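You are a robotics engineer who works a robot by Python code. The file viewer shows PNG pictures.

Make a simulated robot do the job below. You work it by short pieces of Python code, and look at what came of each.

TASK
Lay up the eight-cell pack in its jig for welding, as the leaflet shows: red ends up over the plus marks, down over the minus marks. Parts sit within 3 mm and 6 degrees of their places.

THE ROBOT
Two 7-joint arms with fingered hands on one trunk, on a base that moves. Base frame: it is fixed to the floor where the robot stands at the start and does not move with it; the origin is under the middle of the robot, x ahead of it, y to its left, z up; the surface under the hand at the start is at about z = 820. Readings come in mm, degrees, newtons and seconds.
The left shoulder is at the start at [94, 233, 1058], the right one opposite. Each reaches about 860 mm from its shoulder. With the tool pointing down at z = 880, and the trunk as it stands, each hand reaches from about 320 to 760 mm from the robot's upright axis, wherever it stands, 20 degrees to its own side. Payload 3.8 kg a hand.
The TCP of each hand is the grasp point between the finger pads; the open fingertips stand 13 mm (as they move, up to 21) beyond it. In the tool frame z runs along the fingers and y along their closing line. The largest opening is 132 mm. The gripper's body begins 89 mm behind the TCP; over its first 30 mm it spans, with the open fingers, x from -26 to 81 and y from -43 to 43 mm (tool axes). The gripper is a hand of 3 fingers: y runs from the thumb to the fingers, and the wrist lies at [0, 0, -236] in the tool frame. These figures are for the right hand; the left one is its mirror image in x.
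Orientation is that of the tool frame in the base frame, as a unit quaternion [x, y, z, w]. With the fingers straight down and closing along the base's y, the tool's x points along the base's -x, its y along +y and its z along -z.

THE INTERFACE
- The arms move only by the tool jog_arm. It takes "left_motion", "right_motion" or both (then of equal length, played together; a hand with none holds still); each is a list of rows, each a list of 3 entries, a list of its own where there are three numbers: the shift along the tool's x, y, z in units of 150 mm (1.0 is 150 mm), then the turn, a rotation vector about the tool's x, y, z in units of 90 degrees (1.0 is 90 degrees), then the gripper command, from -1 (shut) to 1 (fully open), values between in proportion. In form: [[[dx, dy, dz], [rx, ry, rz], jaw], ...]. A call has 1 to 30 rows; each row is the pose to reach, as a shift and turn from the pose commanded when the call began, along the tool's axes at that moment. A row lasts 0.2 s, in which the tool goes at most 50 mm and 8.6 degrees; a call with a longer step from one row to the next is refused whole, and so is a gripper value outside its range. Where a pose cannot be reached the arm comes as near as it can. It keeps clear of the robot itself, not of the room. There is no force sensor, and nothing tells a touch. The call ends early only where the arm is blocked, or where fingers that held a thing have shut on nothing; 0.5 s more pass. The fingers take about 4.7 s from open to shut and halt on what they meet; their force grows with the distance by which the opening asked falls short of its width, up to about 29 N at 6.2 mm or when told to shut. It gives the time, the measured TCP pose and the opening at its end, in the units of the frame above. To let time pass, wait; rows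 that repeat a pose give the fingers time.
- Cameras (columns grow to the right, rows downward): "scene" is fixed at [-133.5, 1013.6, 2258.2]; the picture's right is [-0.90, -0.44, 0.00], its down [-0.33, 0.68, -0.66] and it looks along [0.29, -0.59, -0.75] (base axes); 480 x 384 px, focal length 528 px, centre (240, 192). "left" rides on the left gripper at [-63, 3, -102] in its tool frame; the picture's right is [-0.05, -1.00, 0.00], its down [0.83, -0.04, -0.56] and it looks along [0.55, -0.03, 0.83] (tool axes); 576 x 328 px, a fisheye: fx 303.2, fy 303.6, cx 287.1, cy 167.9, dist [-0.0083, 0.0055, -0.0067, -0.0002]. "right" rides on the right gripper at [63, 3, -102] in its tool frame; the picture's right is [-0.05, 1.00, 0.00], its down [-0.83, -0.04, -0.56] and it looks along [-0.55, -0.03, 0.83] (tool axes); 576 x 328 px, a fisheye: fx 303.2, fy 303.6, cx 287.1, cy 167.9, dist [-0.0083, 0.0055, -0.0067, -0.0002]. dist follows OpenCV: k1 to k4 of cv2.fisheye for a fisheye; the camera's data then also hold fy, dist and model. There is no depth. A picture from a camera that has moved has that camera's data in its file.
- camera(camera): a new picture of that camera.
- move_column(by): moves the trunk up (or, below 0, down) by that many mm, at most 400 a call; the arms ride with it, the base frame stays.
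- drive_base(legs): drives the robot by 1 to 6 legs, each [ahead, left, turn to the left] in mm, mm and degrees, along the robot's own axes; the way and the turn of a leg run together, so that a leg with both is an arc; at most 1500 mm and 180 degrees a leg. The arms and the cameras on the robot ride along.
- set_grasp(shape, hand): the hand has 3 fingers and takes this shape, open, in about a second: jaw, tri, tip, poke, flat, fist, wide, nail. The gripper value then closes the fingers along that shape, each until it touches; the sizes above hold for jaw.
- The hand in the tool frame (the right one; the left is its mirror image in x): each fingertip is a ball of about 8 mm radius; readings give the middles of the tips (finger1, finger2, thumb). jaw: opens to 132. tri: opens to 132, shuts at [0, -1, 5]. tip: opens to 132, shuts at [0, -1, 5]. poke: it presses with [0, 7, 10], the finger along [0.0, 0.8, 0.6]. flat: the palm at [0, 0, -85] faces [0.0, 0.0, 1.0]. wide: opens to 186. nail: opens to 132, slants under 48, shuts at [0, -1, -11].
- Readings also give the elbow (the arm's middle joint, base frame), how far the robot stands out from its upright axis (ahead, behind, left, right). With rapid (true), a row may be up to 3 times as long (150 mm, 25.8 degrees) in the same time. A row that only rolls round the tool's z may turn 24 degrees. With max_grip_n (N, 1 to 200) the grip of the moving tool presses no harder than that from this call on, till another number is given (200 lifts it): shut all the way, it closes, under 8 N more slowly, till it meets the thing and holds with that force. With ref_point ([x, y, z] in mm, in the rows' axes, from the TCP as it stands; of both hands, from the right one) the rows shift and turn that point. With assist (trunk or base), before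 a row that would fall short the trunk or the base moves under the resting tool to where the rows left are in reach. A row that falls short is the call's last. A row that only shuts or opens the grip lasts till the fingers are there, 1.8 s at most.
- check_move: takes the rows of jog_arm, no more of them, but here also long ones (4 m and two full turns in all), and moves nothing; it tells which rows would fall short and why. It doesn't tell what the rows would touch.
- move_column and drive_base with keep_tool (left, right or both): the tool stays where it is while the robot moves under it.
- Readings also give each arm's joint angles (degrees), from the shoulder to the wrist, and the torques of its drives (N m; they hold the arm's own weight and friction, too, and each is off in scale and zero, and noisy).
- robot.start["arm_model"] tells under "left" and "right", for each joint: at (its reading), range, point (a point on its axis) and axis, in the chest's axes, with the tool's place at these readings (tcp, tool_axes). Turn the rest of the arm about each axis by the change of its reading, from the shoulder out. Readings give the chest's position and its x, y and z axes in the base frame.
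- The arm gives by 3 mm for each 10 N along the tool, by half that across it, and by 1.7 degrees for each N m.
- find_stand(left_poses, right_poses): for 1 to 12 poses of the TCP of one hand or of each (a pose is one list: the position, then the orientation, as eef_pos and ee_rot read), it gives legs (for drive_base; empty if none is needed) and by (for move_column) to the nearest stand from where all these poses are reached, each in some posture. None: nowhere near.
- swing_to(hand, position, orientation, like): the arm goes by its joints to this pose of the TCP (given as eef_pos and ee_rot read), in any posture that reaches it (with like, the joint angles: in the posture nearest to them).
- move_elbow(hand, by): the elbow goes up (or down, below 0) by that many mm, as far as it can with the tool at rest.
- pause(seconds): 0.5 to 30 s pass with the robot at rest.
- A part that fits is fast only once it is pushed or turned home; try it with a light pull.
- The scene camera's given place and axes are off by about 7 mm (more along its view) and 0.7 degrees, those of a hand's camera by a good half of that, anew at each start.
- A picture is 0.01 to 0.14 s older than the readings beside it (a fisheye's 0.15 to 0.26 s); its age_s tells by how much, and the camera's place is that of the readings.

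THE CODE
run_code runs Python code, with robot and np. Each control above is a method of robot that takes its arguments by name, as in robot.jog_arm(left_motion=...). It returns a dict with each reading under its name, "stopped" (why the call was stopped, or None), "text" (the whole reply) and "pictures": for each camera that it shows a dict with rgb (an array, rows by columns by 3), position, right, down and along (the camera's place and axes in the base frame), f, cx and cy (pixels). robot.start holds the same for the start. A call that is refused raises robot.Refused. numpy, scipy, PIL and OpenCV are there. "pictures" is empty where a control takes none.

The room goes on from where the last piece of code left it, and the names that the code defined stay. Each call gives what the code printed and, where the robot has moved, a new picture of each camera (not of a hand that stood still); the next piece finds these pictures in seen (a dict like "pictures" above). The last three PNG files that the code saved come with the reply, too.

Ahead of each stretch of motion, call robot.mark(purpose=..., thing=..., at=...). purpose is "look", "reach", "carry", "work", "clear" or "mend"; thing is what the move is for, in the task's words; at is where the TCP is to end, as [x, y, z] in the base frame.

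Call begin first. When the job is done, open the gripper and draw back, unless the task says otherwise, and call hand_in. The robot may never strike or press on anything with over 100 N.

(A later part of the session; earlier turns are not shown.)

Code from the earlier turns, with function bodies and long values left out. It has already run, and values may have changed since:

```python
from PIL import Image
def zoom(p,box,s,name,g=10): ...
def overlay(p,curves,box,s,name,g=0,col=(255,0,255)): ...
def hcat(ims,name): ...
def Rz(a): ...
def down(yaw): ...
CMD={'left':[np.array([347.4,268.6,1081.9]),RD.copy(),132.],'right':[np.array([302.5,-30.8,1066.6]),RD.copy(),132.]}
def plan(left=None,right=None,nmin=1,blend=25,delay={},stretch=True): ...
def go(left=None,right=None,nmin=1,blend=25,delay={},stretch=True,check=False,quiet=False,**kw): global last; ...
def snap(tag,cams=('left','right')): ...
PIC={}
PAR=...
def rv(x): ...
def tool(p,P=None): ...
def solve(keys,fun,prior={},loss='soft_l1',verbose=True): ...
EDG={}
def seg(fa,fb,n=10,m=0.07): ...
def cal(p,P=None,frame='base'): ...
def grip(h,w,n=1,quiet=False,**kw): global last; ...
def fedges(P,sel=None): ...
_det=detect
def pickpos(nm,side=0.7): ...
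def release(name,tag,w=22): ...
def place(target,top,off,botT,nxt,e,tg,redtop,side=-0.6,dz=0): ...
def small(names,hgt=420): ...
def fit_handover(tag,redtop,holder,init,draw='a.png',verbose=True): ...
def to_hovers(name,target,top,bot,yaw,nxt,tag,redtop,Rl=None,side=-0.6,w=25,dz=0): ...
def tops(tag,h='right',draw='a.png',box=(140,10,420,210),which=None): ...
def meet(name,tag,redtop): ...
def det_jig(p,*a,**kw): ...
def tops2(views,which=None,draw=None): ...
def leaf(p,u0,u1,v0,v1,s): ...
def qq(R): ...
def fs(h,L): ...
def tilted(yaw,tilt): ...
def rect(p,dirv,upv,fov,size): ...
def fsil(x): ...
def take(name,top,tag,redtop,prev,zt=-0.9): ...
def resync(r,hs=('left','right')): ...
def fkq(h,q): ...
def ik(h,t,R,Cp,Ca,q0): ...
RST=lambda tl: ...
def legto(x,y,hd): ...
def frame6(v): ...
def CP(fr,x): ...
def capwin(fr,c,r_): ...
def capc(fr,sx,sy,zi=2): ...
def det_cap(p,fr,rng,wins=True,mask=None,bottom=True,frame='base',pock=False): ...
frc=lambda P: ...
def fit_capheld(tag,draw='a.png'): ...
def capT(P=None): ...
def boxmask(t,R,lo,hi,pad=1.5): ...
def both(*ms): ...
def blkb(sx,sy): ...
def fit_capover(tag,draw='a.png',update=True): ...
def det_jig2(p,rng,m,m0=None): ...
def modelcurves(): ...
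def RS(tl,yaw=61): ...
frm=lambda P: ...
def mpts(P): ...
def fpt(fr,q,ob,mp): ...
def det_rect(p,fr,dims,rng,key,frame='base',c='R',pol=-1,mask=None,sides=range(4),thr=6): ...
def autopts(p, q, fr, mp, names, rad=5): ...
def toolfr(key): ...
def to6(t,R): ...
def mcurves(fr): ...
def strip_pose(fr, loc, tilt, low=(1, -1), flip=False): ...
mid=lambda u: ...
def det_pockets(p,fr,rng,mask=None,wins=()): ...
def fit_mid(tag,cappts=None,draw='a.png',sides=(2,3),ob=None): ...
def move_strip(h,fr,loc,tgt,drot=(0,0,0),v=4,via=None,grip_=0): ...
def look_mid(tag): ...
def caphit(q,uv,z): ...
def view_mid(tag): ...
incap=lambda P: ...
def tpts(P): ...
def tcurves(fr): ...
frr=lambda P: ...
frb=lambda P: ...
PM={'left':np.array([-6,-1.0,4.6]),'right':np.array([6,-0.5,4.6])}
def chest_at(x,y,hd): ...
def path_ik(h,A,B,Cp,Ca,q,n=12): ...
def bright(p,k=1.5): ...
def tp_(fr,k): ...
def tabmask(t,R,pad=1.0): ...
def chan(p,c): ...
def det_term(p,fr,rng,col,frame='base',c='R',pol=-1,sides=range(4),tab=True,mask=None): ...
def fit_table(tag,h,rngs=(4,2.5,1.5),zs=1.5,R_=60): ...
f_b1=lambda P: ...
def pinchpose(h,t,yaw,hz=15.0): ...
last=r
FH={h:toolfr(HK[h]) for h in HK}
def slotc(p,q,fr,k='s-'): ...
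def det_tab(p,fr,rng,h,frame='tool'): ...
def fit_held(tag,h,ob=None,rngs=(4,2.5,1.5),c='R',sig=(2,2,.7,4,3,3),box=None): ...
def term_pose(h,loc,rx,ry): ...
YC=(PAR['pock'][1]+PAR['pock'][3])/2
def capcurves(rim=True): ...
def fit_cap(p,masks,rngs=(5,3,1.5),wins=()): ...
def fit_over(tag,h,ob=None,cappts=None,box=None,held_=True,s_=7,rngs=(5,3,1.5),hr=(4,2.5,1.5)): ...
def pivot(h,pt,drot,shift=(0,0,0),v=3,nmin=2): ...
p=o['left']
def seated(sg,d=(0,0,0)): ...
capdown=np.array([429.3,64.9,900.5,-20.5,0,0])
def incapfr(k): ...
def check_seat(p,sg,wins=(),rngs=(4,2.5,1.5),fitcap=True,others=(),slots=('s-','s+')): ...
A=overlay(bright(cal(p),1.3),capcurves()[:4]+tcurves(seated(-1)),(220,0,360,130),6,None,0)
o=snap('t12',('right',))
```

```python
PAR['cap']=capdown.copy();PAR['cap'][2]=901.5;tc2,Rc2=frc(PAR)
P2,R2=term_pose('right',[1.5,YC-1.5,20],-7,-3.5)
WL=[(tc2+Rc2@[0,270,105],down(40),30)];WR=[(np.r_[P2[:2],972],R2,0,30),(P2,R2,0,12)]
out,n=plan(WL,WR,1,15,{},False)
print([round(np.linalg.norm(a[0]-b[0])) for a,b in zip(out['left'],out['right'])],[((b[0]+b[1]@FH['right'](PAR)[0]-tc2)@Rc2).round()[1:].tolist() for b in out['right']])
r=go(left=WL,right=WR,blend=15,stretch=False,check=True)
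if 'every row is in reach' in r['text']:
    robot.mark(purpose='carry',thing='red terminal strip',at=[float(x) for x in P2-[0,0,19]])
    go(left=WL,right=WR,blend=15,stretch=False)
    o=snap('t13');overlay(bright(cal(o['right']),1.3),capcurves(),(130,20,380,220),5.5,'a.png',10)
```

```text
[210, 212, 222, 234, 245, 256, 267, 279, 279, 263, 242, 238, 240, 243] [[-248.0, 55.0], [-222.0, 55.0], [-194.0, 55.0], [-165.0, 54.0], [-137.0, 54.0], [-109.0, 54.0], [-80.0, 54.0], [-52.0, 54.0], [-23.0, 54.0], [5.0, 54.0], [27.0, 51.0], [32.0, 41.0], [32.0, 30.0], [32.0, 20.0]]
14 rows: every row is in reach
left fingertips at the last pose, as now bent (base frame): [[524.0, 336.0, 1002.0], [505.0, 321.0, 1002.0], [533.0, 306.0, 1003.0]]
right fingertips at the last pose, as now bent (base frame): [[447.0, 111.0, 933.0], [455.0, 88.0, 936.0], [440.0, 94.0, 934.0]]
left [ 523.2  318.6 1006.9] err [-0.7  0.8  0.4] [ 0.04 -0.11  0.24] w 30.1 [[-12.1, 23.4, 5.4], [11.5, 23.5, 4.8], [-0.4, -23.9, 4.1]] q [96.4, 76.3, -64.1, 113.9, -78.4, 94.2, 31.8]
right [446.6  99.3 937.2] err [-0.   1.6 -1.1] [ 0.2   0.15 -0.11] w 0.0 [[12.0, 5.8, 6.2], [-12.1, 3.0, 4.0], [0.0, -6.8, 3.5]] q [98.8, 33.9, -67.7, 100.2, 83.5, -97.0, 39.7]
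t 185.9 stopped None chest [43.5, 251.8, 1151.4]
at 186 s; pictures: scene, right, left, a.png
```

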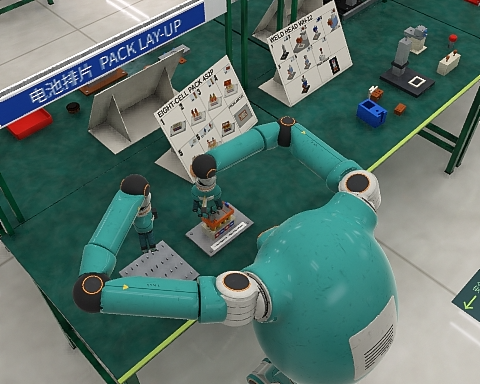

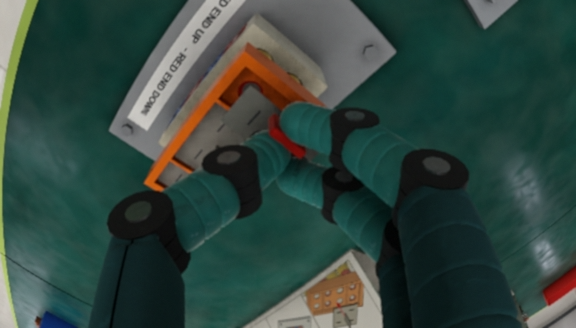

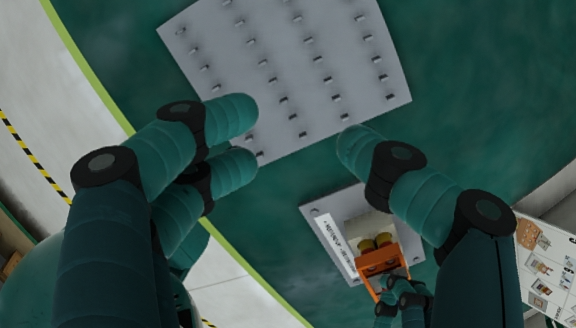

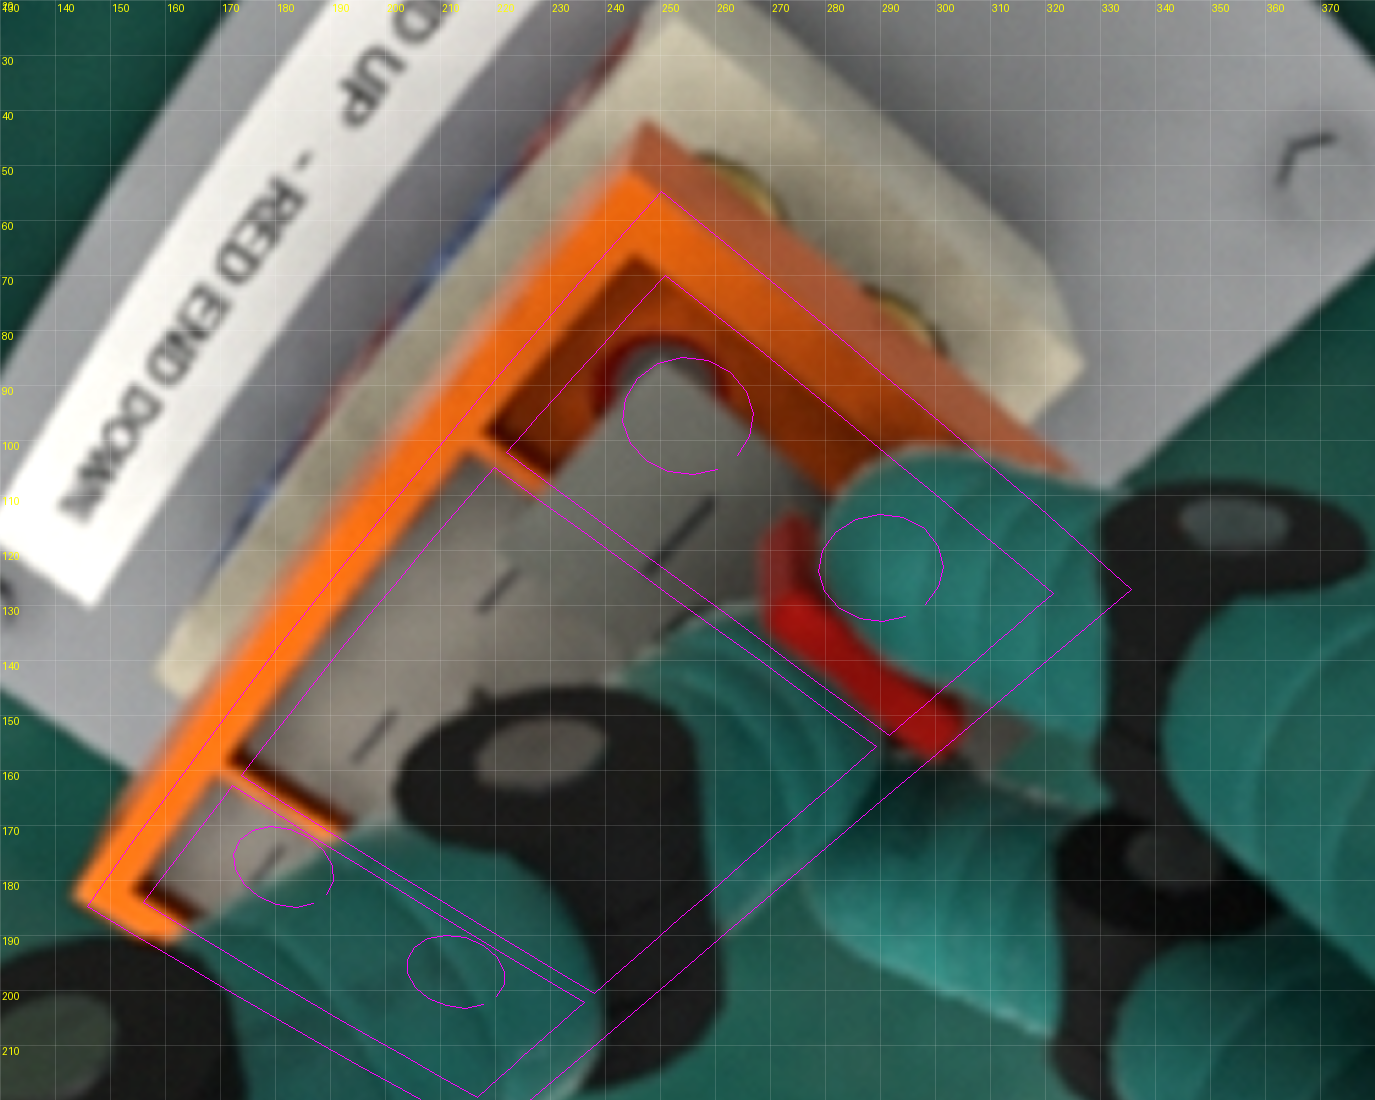

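```python
redh0=PAR['redh'].copy()
loc,rot=fit_over('t13','right',cappts=[([-21.97,44.29,4.8],(244.8,66)),([-21.97,23.47,4.8],(216.8,98.3)),([-21.97,-21.73,4.8],(170.5,158.5)),([-21.97,-44.29,4.8],(153.5,181.8)),([-26.73,49.37,4.8],(243.8,50.5))],held_=False,rngs=(2.5,1.5),box=(135,30,345,200),s_=6.5)
```

```text
cap [426.96, 65.81, 900.72, -19.68, 0.15, -0.06] +- [0.1  0.42 0.81 0.13 0.49 0.49] rms 0.42 77
strip in cap [ 3.92 33.37 20.13] rot [-7.08 -3.27 -0.85] {'c++': [25.7, 43.2, 20.1], 'c+-': [25.3, 23.1, 22.6], 'c-+': [-17.5, 43.6, 17.6], 'c--': [-17.8, 23.6, 20.1]}
at 186 s; pictures: a.png
```

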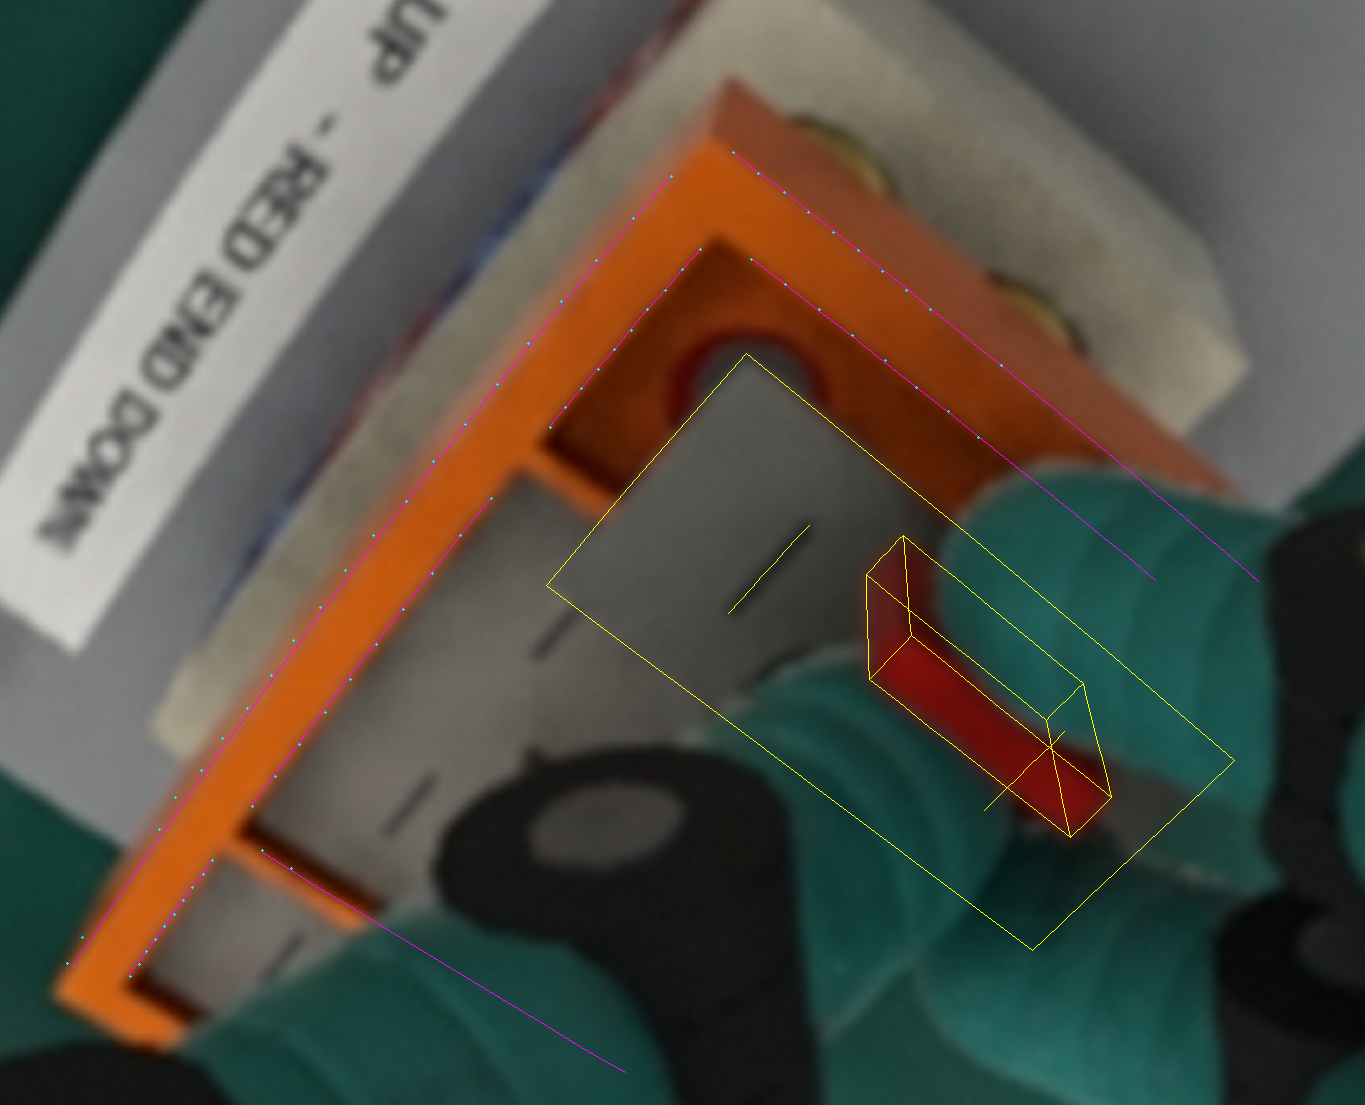

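```python
def fit_cap(p,masks,rngs=(5,3,1.5),wins=()):
    EDG.clear();pc={'cap':(np.r_[PAR['cap'][:4],0,0],np.array([4,4,3,1,.5,.5]))}
    for rng in rngs:
        tc2,Rc2=frc(PAR);m=both(boxmask(tc2,Rc2,[-7,-1,0],[7,1,19.5],1.0),*masks)
        det_pockets(p,frc,rng,m,wins)
        if p['cam']=='right':
            for y,pol,x1 in((-44.29,1,-16),(-23.47,-1,-11),(-21.73,1,-11),(21.73,1,-14),(23.47,-1,-14)):
                _det((p['tag'],'right','cap','x',y),p,seg(CP(frc,[-21,y,4.82]),CP(frc,[x1,y,4.82]),5,0),'R',min(rng,2),5,pol,'base',0.7,CP(frc,[-18,0,4.8]),m)
        s=solve(['cap'],fedges,pc,verbose=False)
    return s
loc,rot=fit_over('t13','right',held_=False,rngs=(2,1.5),box=(135,30,345,200),s_=6.5)
move_strip('right',FH['right'],loc,[1.2,YC-1.0,8.5],np.array([-7,-3.5,0])-rot,v=5)
o=snap('t14',('right',));loc,rot=fit_over('t14','right',held_=False,box=(135,40,345,210),s_=6.5);print(last['right_fingertips'],np.array(last['right_eef_pos'])-CMD['right'][0])
```

```text
cap [426.96, 65.94, 901.05, -19.68, 0.18, -0.08] +- [0.09 0.36 0.59 0.13 0.41 0.47] rms 0.49 98
strip in cap [ 3.97 33.26 19.78] rot [-7.12 -3.26 -0.86] {'c++': [25.7, 43.0, 19.8], 'c+-': [25.4, 23.0, 22.3], 'c-+': [-17.4, 43.5, 17.3], 'c--': [-17.8, 23.5, 19.8]}
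cap [426.68, 68.17, 901.23, -19.3, -0.59, 0.37] +- [0.08 0.62 0.52 0.16 0.37 0.5 ] rms 1.0 77
strip in cap [ 2.64 29.69  8.25] rot [-6.2  -4.04 -0.28] {'c++': [24.3, 39.7, 8.7], 'c+-': [24.1, 19.6, 10.9], 'c-+': [-18.8, 39.8, 5.6], 'c--': [-19.0, 19.7, 7.8]}
[[12.0, 5.8, 6.2], [-12.1, 3.0, 4.0], [0.0, -6.8, 3.5]] [-0.89723093  1.03092714 -2.0785142 ]
at 187 s; pictures: scene, right, a.png
```

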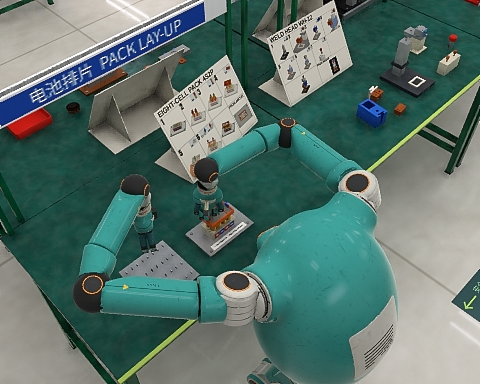

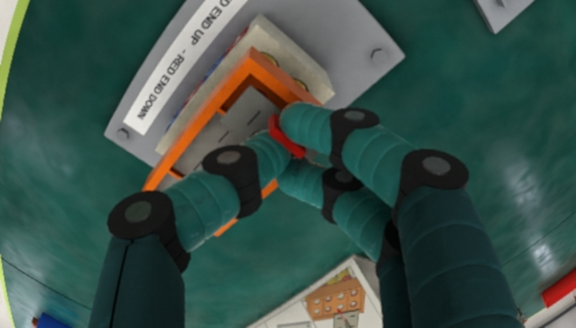

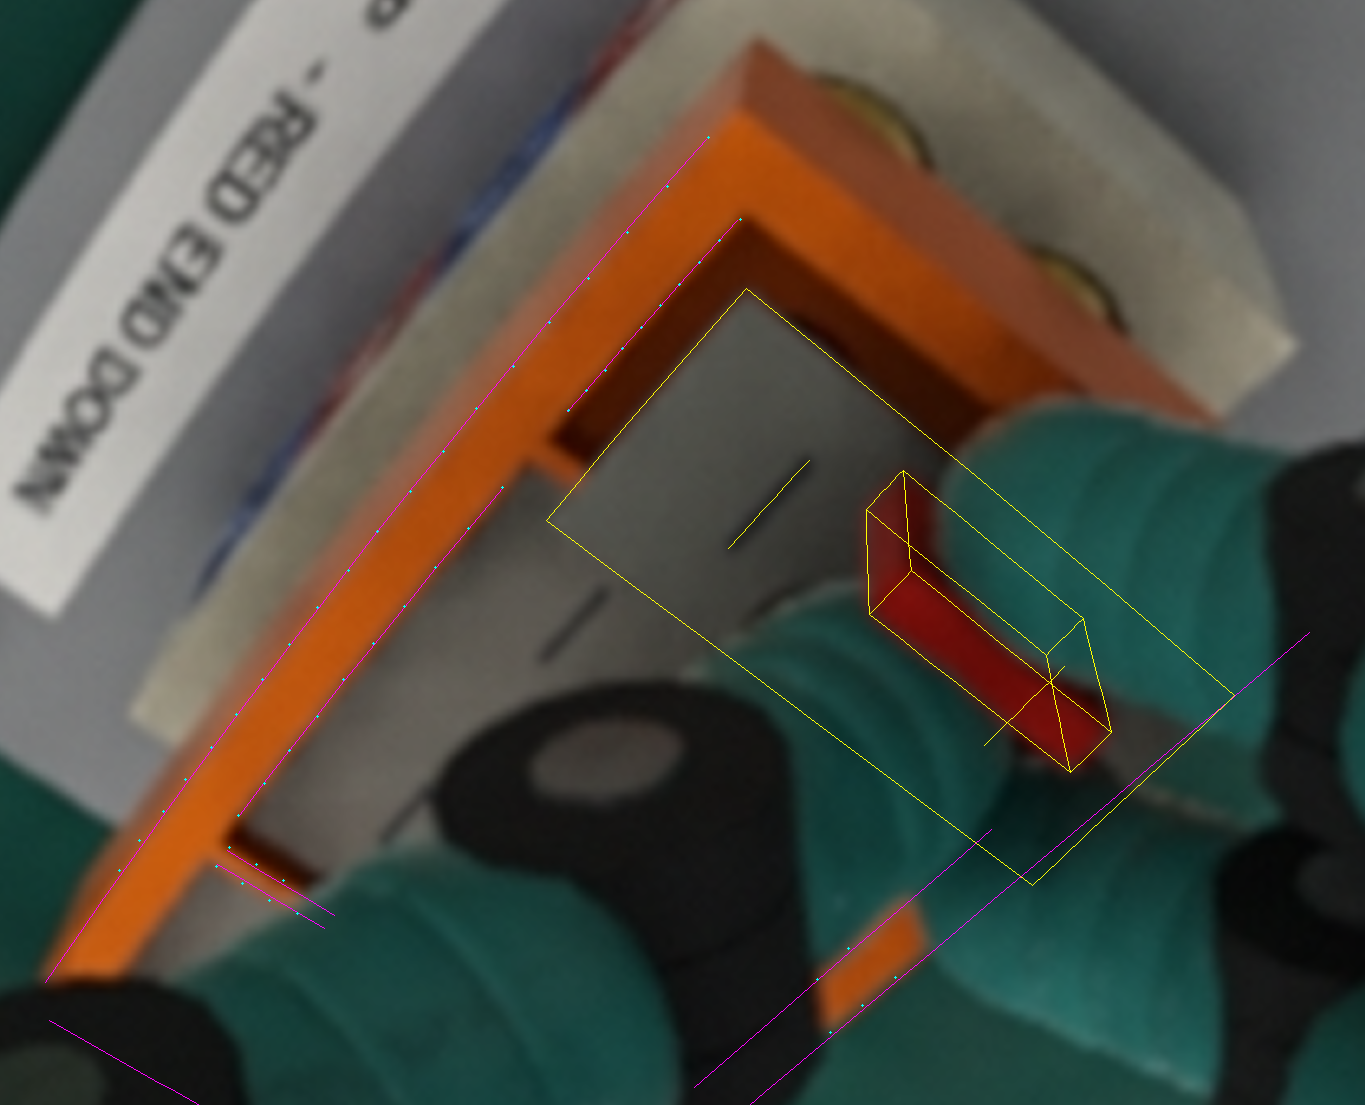

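```python
PAR['cap']=np.array([426.96,65.94,901.05,-19.68,0,0])
loc,rot=fit_over('t14','right',cappts=[([-21.97,44.29,4.8],(249.6,73.1)),([-21.97,23.47,4.8],(219.3,107.4)),([-21.97,-21.73,4.8],(169.6,169.2)),([-26.73,49.37,4.8],(248.6,55.8))],held_=False,rngs=(2.5,1.5),box=(135,40,345,210),s_=6.5)
for t in('t13','t14'):
    p=PIC[t]['right'];print(t,tool(p)[0].round(1),p['read']['right_eef_pos'],p['cmd'][0].round(1),p['read']['right_joint torques'])
```

```text
cap [426.51, 66.95, 900.27, -19.2, -0.27, -0.17] +- [0.08 0.3  0.36 0.16 0.42 0.3 ] rms 0.54 86
strip in cap [ 2.51 30.95  8.94] rot [-6.69 -3.63 -0.34] {'c++': [24.2, 41.0, 9.1], 'c+-': [24.0, 20.9, 11.5], 'c-+': [-19.0, 41.0, 6.4], 'c--': [-19.1, 21.0, 8.7]}
t13 [446.5  98.8 937.8] [446.6, 99.3, 937.2] [446.6  97.7 938.3] [14.38, 4.51, 6.3, 0.44, -0.17, 0.02, 0.08]
t14 [443.5  98.5 926. ] [442.9, 99.4, 925.0] [443.8  98.4 927.1] [15.16, 4.4, 6.66, 0.59, -0.18, 0.01, 0.04]
at 187 s; pictures: a.png
```

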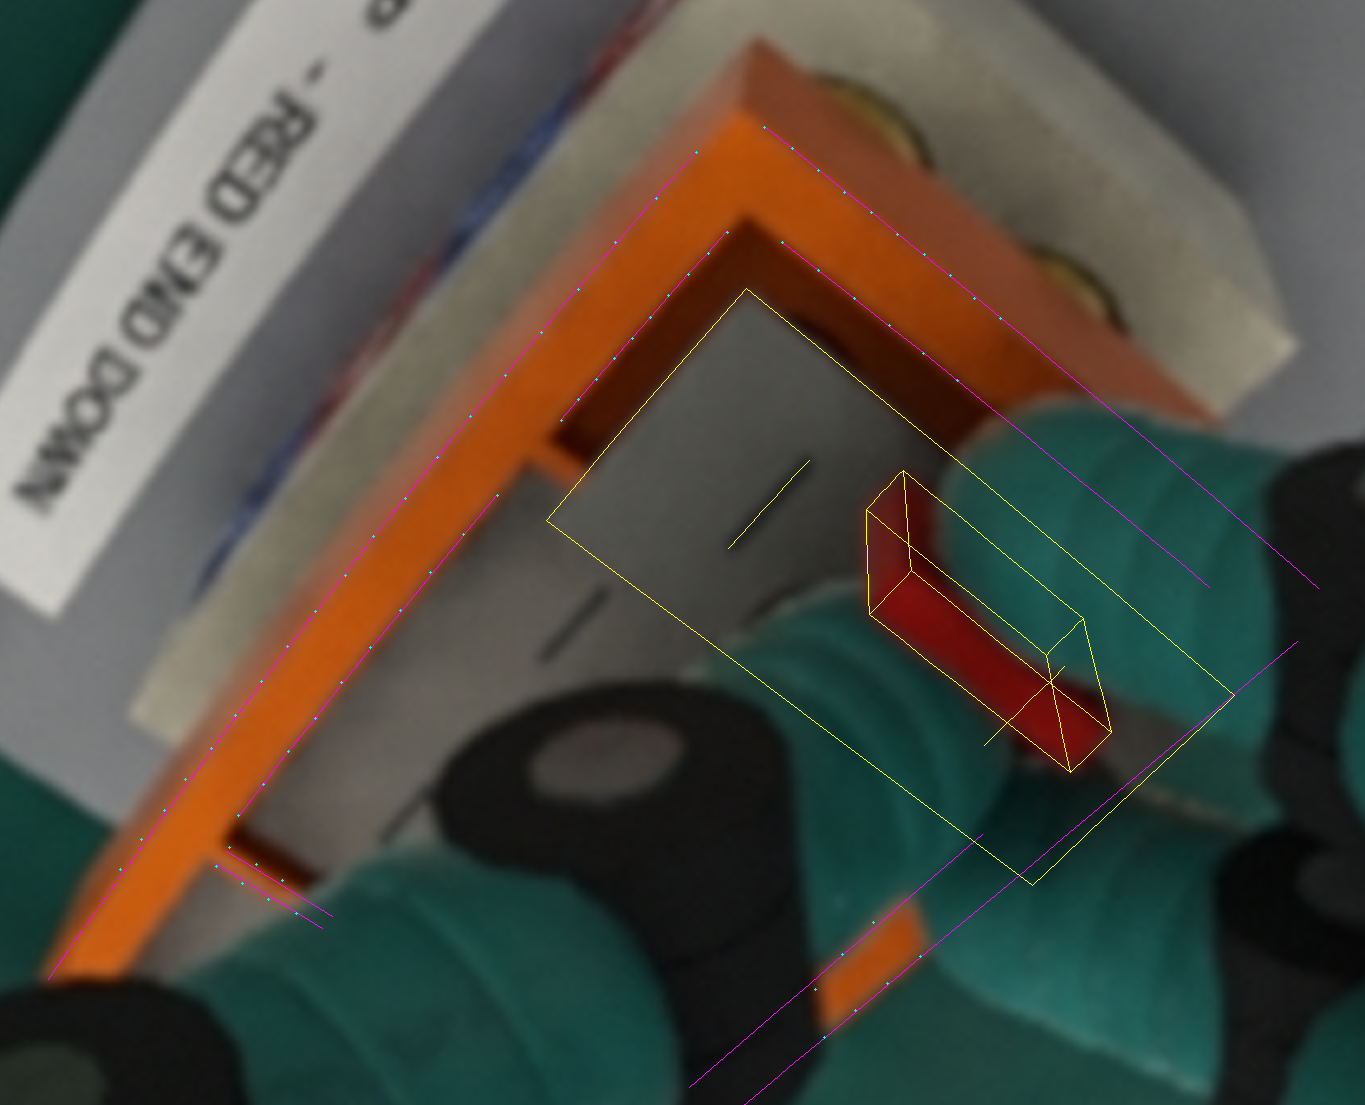

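```python
move_strip('right',FH['right'],loc,[0.4,33.5,6.5],(0,0,0.3),v=2)
o=snap('t15',('right',));loc,rot=fit_over('t15','right',held_=False,rngs=(2,2,2,1.5),box=(135,40,345,210),s_=6.5);print(last['right_fingertips'],np.array(last['right_eef_pos'])-CMD['right'][0])
```

```text
cap [425.3, 67.22, 903.0, -19.7, -0.01, 0.33] +- [0.07 0.25 0.31 0.11 0.24 0.26] rms 0.52 102
strip in cap [ 1.07 34.04  4.93] rot [-6.69 -4.28  0.13] {'c++': [22.6, 44.2, 5.4], 'c+-': [22.6, 24.1, 7.7], 'c-+': [-20.4, 43.9, 2.1], 'c--': [-20.5, 23.9, 4.5]}
[[12.0, 5.8, 6.2], [-12.1, 3.0, 4.0], [0.0, -6.8, 3.5]] [-0.73099647  0.0203189   0.28363679]
at 188 s; pictures: scene, right, a.png
```

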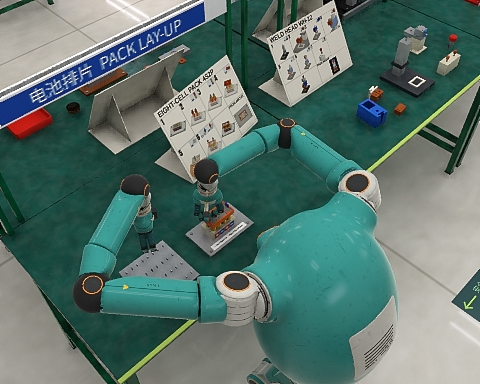

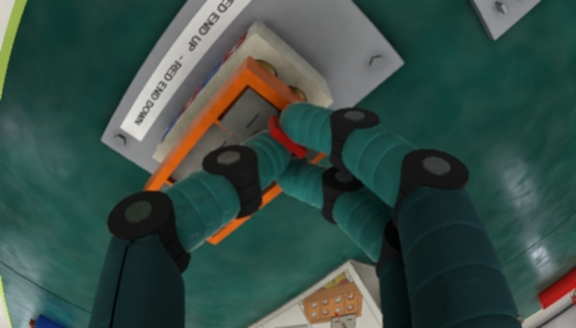

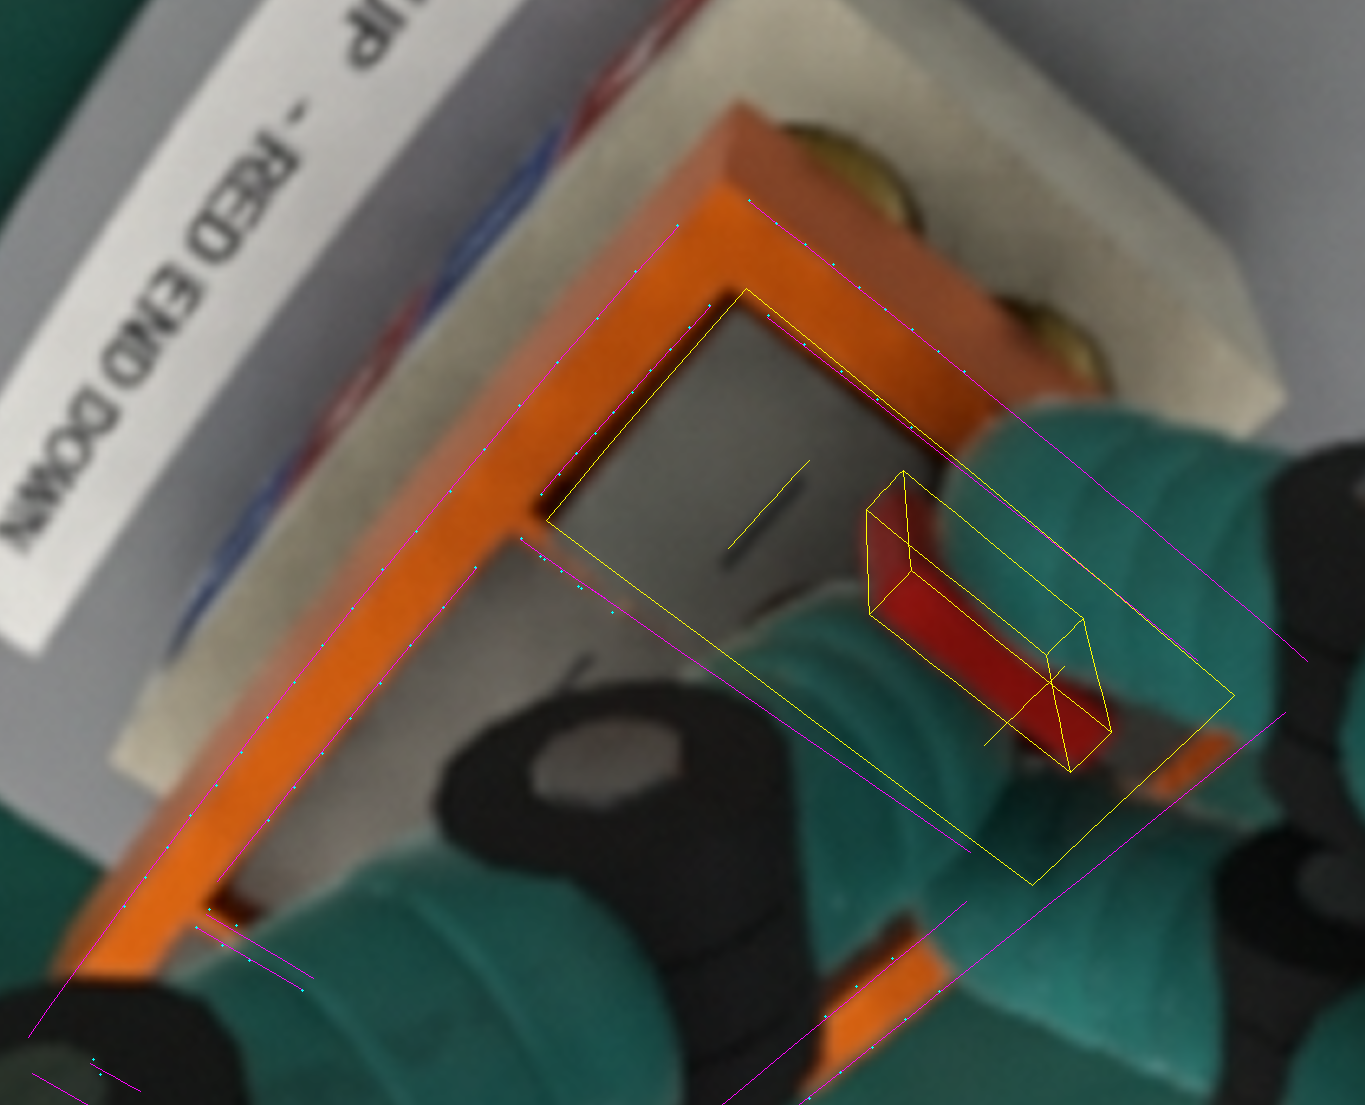

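```python
p=o['right'];qt=cal(p,None,'tool')
def fit_red(tag,ob,sides=(0,1)):
    p=PIC[tag]['right'];qt=cal(p,None,'tool');fr=FH['right'];EDG.clear();pr={'redh':(PAR['redh'].copy(),np.array([2,2,.5,3,5,5.]))};f1=fpt(fr,qt,ob,tpts)
    solve(['redh'],f1,pr,verbose=False)
    for rng in(3,1.5):
        det_term(p,fr,rng,'RG','tool','B',sides=sides,tab=False);det_tab(p,fr,rng,'right');s=solve(['redh'],lambda P:np.r_[f1(P),fedges(P)],pr,verbose=rng<2)
    ts,Rs=fr(PAR);print('rms',np.std(s.fun).round(2),'pinch',((PM['right']-ts)@Rs).round(1));EDG.clear()
fit_red('t15',{'c-+':(248.4,87.1),'c--':(218.2,121.2),'s-':(252.5,120.6)})
loc,rot=fit_over('t15','right',held_=False,rngs=(1.5,),box=(195,55,345,195),s_=6.5)
hcat([Image.open('a.png').convert('RGB'),zoom(bright(p,1.8),(195,55,345,195),6.5,None,0)],'a.png')
```

```text
redh [ -0.17  -6.2  -16.48  44.7   -2.3    0.89] +- [0.24 0.14 0.47 0.41 0.86 1.58]
rms 0.73 pinch [-0.6  7.9 12. ]
cap [425.34, 67.11, 902.78, -19.73, -0.2, 0.23] +- [0.07 0.26 0.33 0.12 0.26 0.27] rms 0.45 92
strip in cap [ 1.23 33.36  5.5 ] rot [-3.46 -3.26  0.76] {'c++': [22.7, 43.8, 6.1], 'c+-': [22.9, 23.6, 7.3], 'c-+': [-20.4, 43.1, 3.7], 'c--': [-20.2, 22.9, 4.9]}
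at 188 s; pictures: a.png
```

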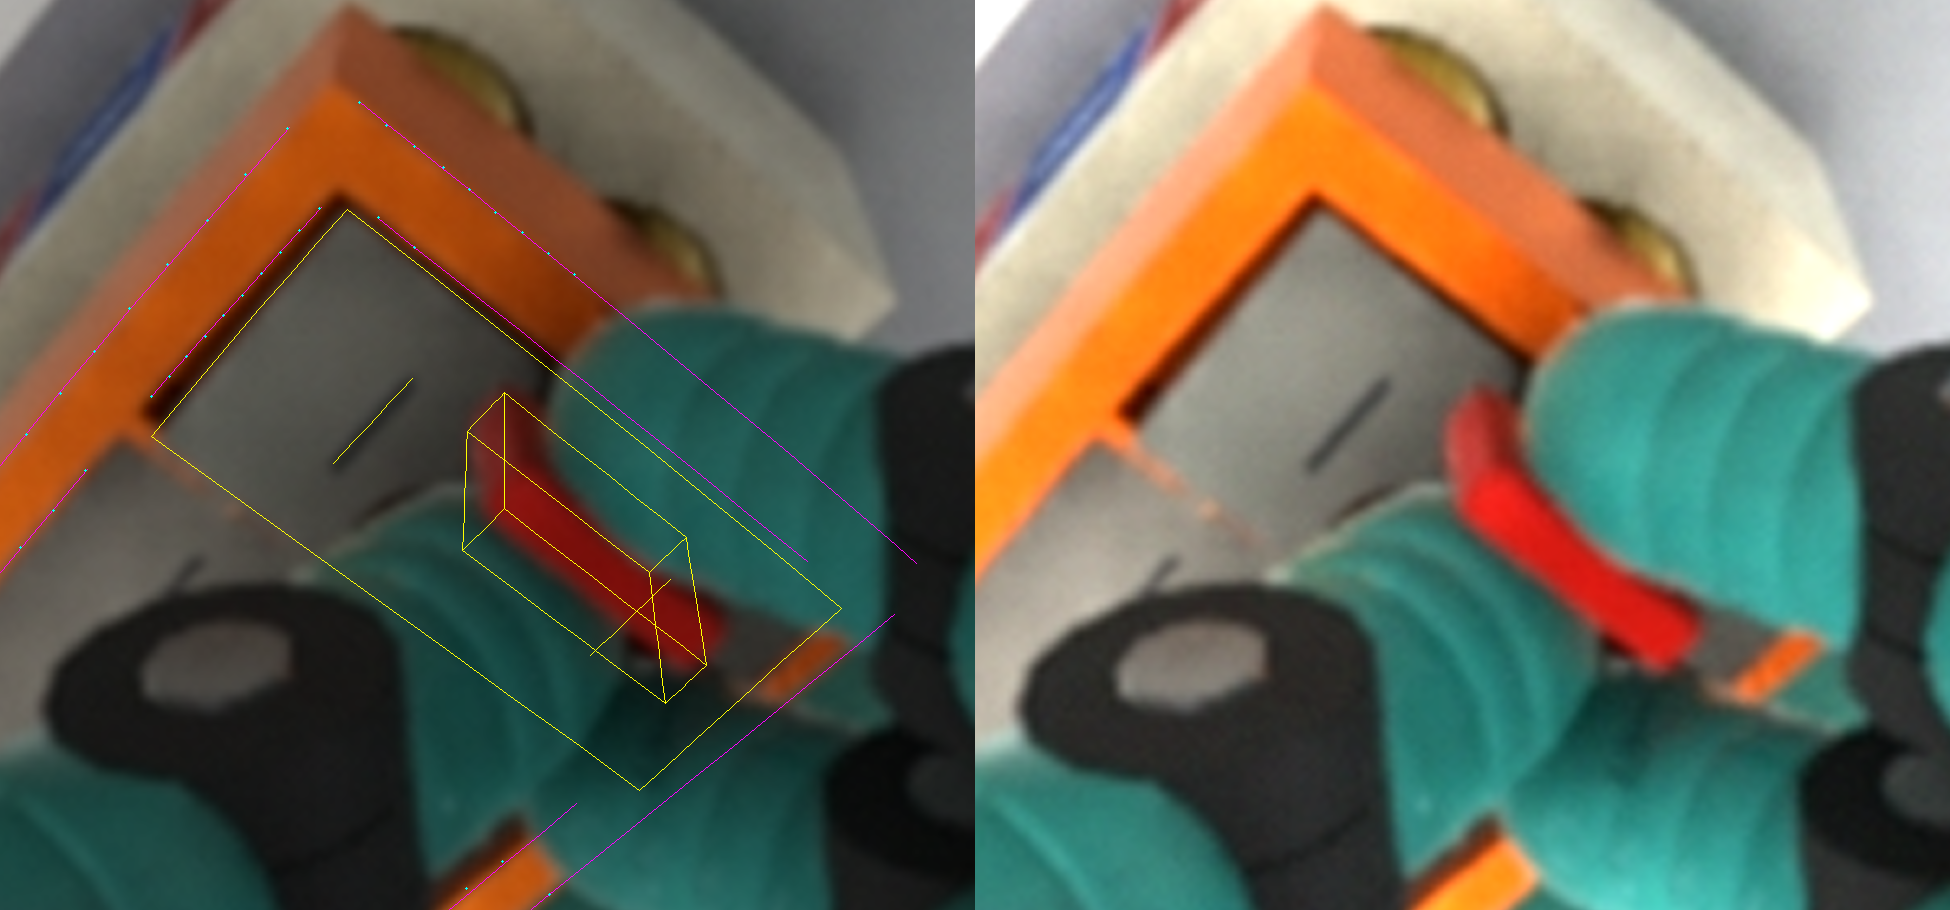

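```python
PAR['redh']=redh0.copy()
fit_red('t15',{'c-+':(248.4,87.1),'c--':(218.2,121.2),'s-':(252.5,120.6),'t+-':(300.3,158.8),'t++':(306.8,152.5),'t--':(269.3,134.5)})
loc,rot=fit_over('t15','right',held_=False,rngs=(1.5,),box=(195,55,345,195),s_=6.5)
o2=snap('t15l',('left',));hcat([Image.open('a.png').convert('RGB'),zoom(bright(o2['left'],1.8),(340,220,430,310),10,None,0)],'a.png')
```

```text
redh [  0.21  -6.45 -16.6   44.43  -6.48  -4.41] +- [0.15 0.11 0.37 0.32 0.34 0.47]
rms 0.89 pinch [-0.6  6.9 13. ]
cap [425.35, 67.14, 902.79, -19.73, -0.21, 0.25] +- [0.07 0.26 0.33 0.11 0.26 0.26] rms 0.45 95
strip in cap [ 1.35 32.89  5.4 ] rot [-10.13  -4.19   0.18] {'c++': [22.9, 43.1, 5.2], 'c+-': [22.9, 23.1, 8.7], 'c-+': [-20.2, 42.6, 2.1], 'c--': [-20.2, 22.7, 5.6]}
at 188 s; pictures: a.png
```

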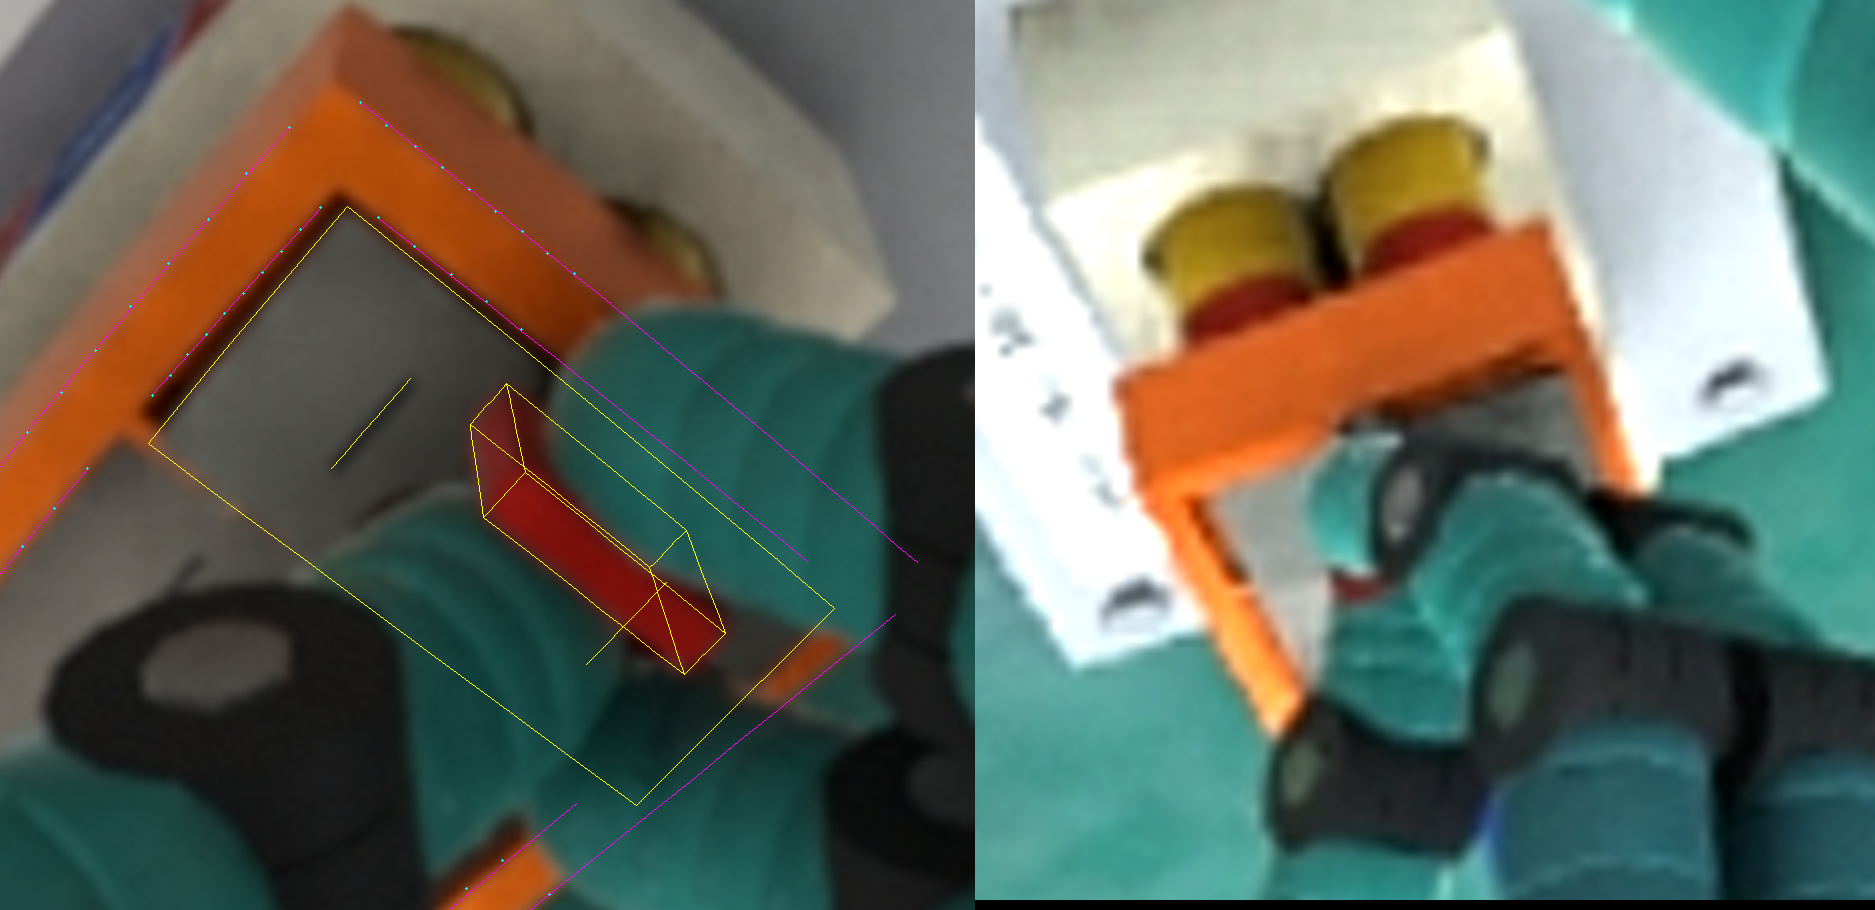

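```python
move_strip('right',FH['right'],loc,loc+[-2.2,1.7,0.3],v=1.5)
o=snap('t16',('right','left'));p=o['right'];loc,rot=fit_over('t16','right',held_=False,rngs=(2,2,2,1.5),box=(195,55,345,195),s_=6.5);print(last['right_fingertips'],np.array(last['right_eef_pos'])-CMD['right'][0])
hcat([Image.open('a.png').convert('RGB'),zoom(bright(p,1.8),(195,55,345,195),6.5,None,10)],'a.png')
```

```text
cap [425.41, 68.12, 902.57, -19.18, -0.21, -0.15] +- [0.09 0.29 0.38 0.12 0.26 0.34] rms 0.45 85
strip in cap [-0.21 33.55  4.9 ] rot [-10.29  -3.69  -0.24] {'c++': [21.4, 43.5, 4.5], 'c+-': [21.2, 23.6, 8.1], 'c-+': [-21.7, 43.5, 1.7], 'c--': [-21.9, 23.6, 5.3]}
[[12.0, 5.8, 6.2], [-12.1, 3.0, 4.0], [0.0, -6.8, 3.5]] [-0.43556255  0.97620389 -0.01436026]
at 188 s; pictures: scene, a.png
```

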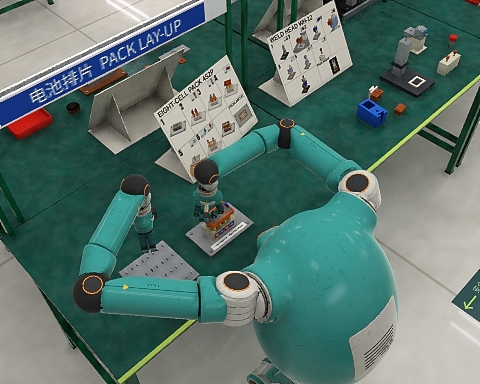

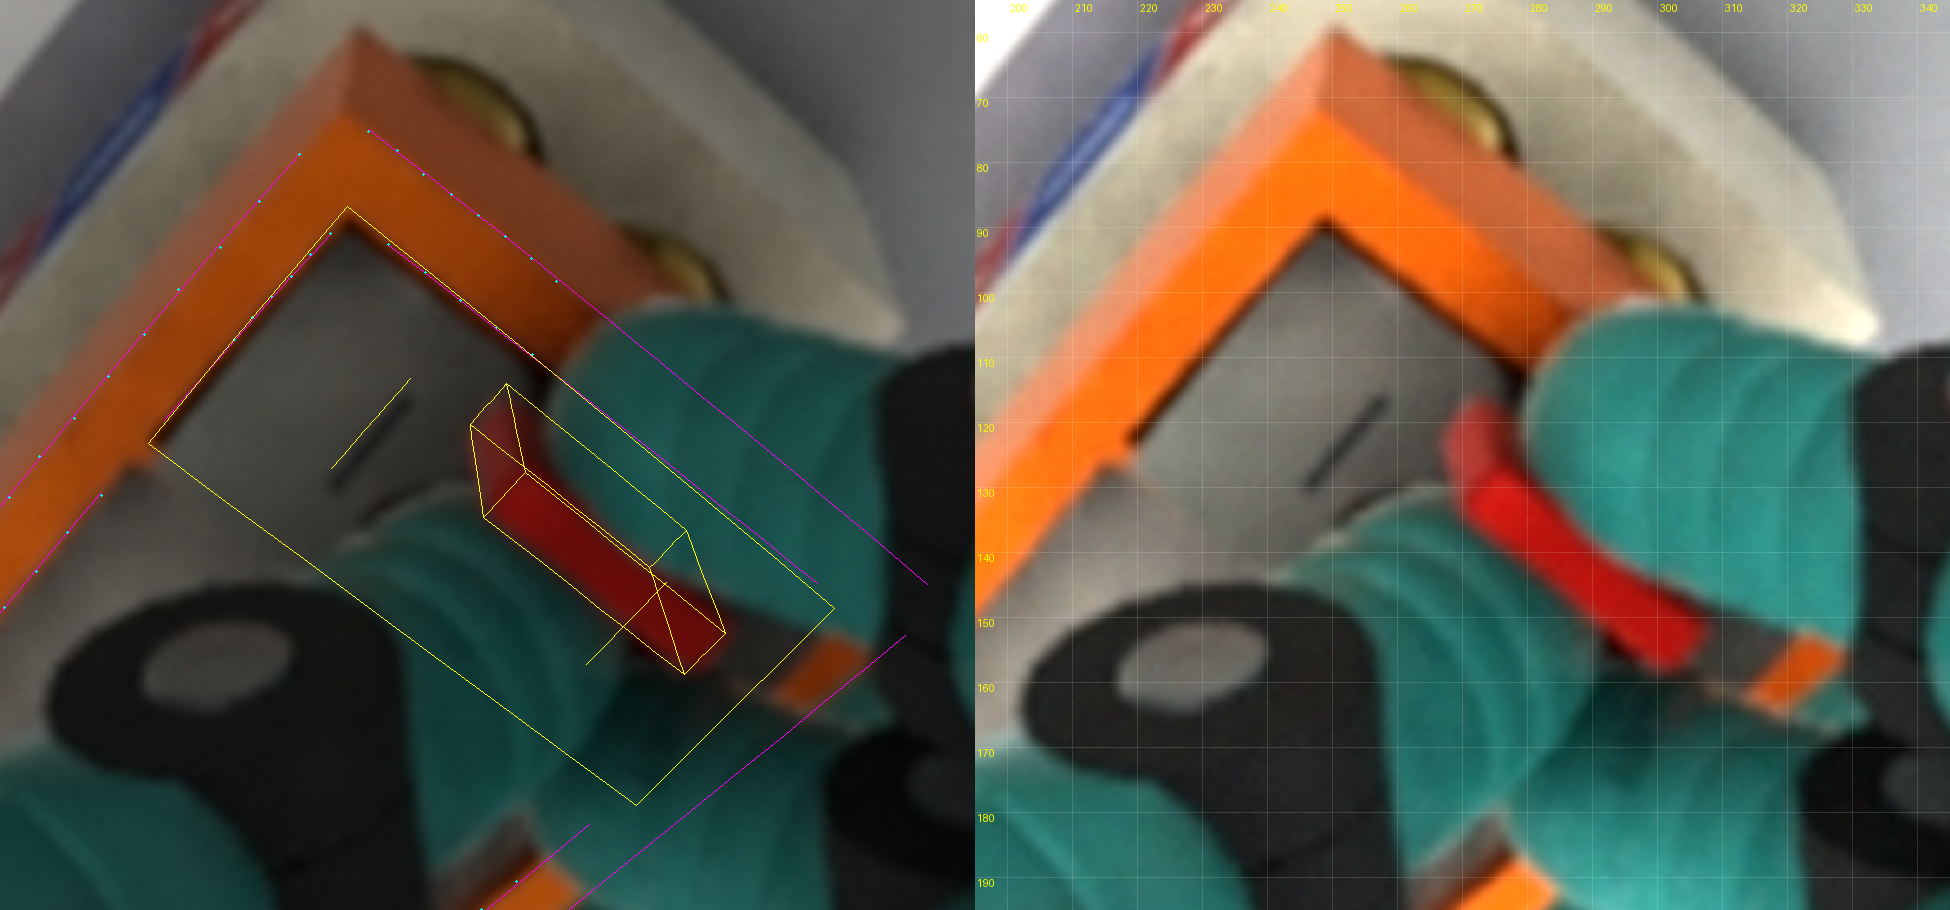

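```python
fit_red('t16',{'c-+':(248.6,90.5),'c--':(217.8,125.3),'s-':(252.2,123.3),'t+-':(301,159),'t++':(307.8,152.5),'t--':(269.8,134.0)})
loc,rot=fit_over('t16','right',held_=False,rngs=(1.5,),box=(195,55,345,195),s_=6.5)
hcat([Image.open('a.png').convert('RGB'),zoom(bright(o['left'],1.8),(340,220,430,310),10,None,0)],'a.png')
t,R=tool(p);tc2,Rc2=frc(PAR);print(((np.array(p['read']['right_fingertips'])@R.T+t-tc2)@Rc2).round(1))
```

```text
redh [  1.76  -6.66 -16.34  44.17  -7.76  -8.66] +- [0.16 0.11 0.4  0.33 0.36 0.46]
rms 0.73 pinch [-1.1  7.3 13.5]
cap [425.38, 68.2, 902.7, -19.17, -0.15, -0.02] +- [0.09 0.3  0.4  0.12 0.27 0.36] rms 0.43 85
strip in cap [ 0.77 32.26  5.17] rot [-14.17  -5.99  -0.66] {'c++': [22.5, 42.1, 5.0], 'c+-': [22.0, 22.5, 9.9], 'c-+': [-20.5, 42.0, 0.4], 'c--': [-21.0, 22.4, 5.4]}
[[-1.2 51.2 14.3]
 [13.7 32.5 18.7]
 [-1.7 34.  17.8]]
at 188 s; pictures: a.png
```

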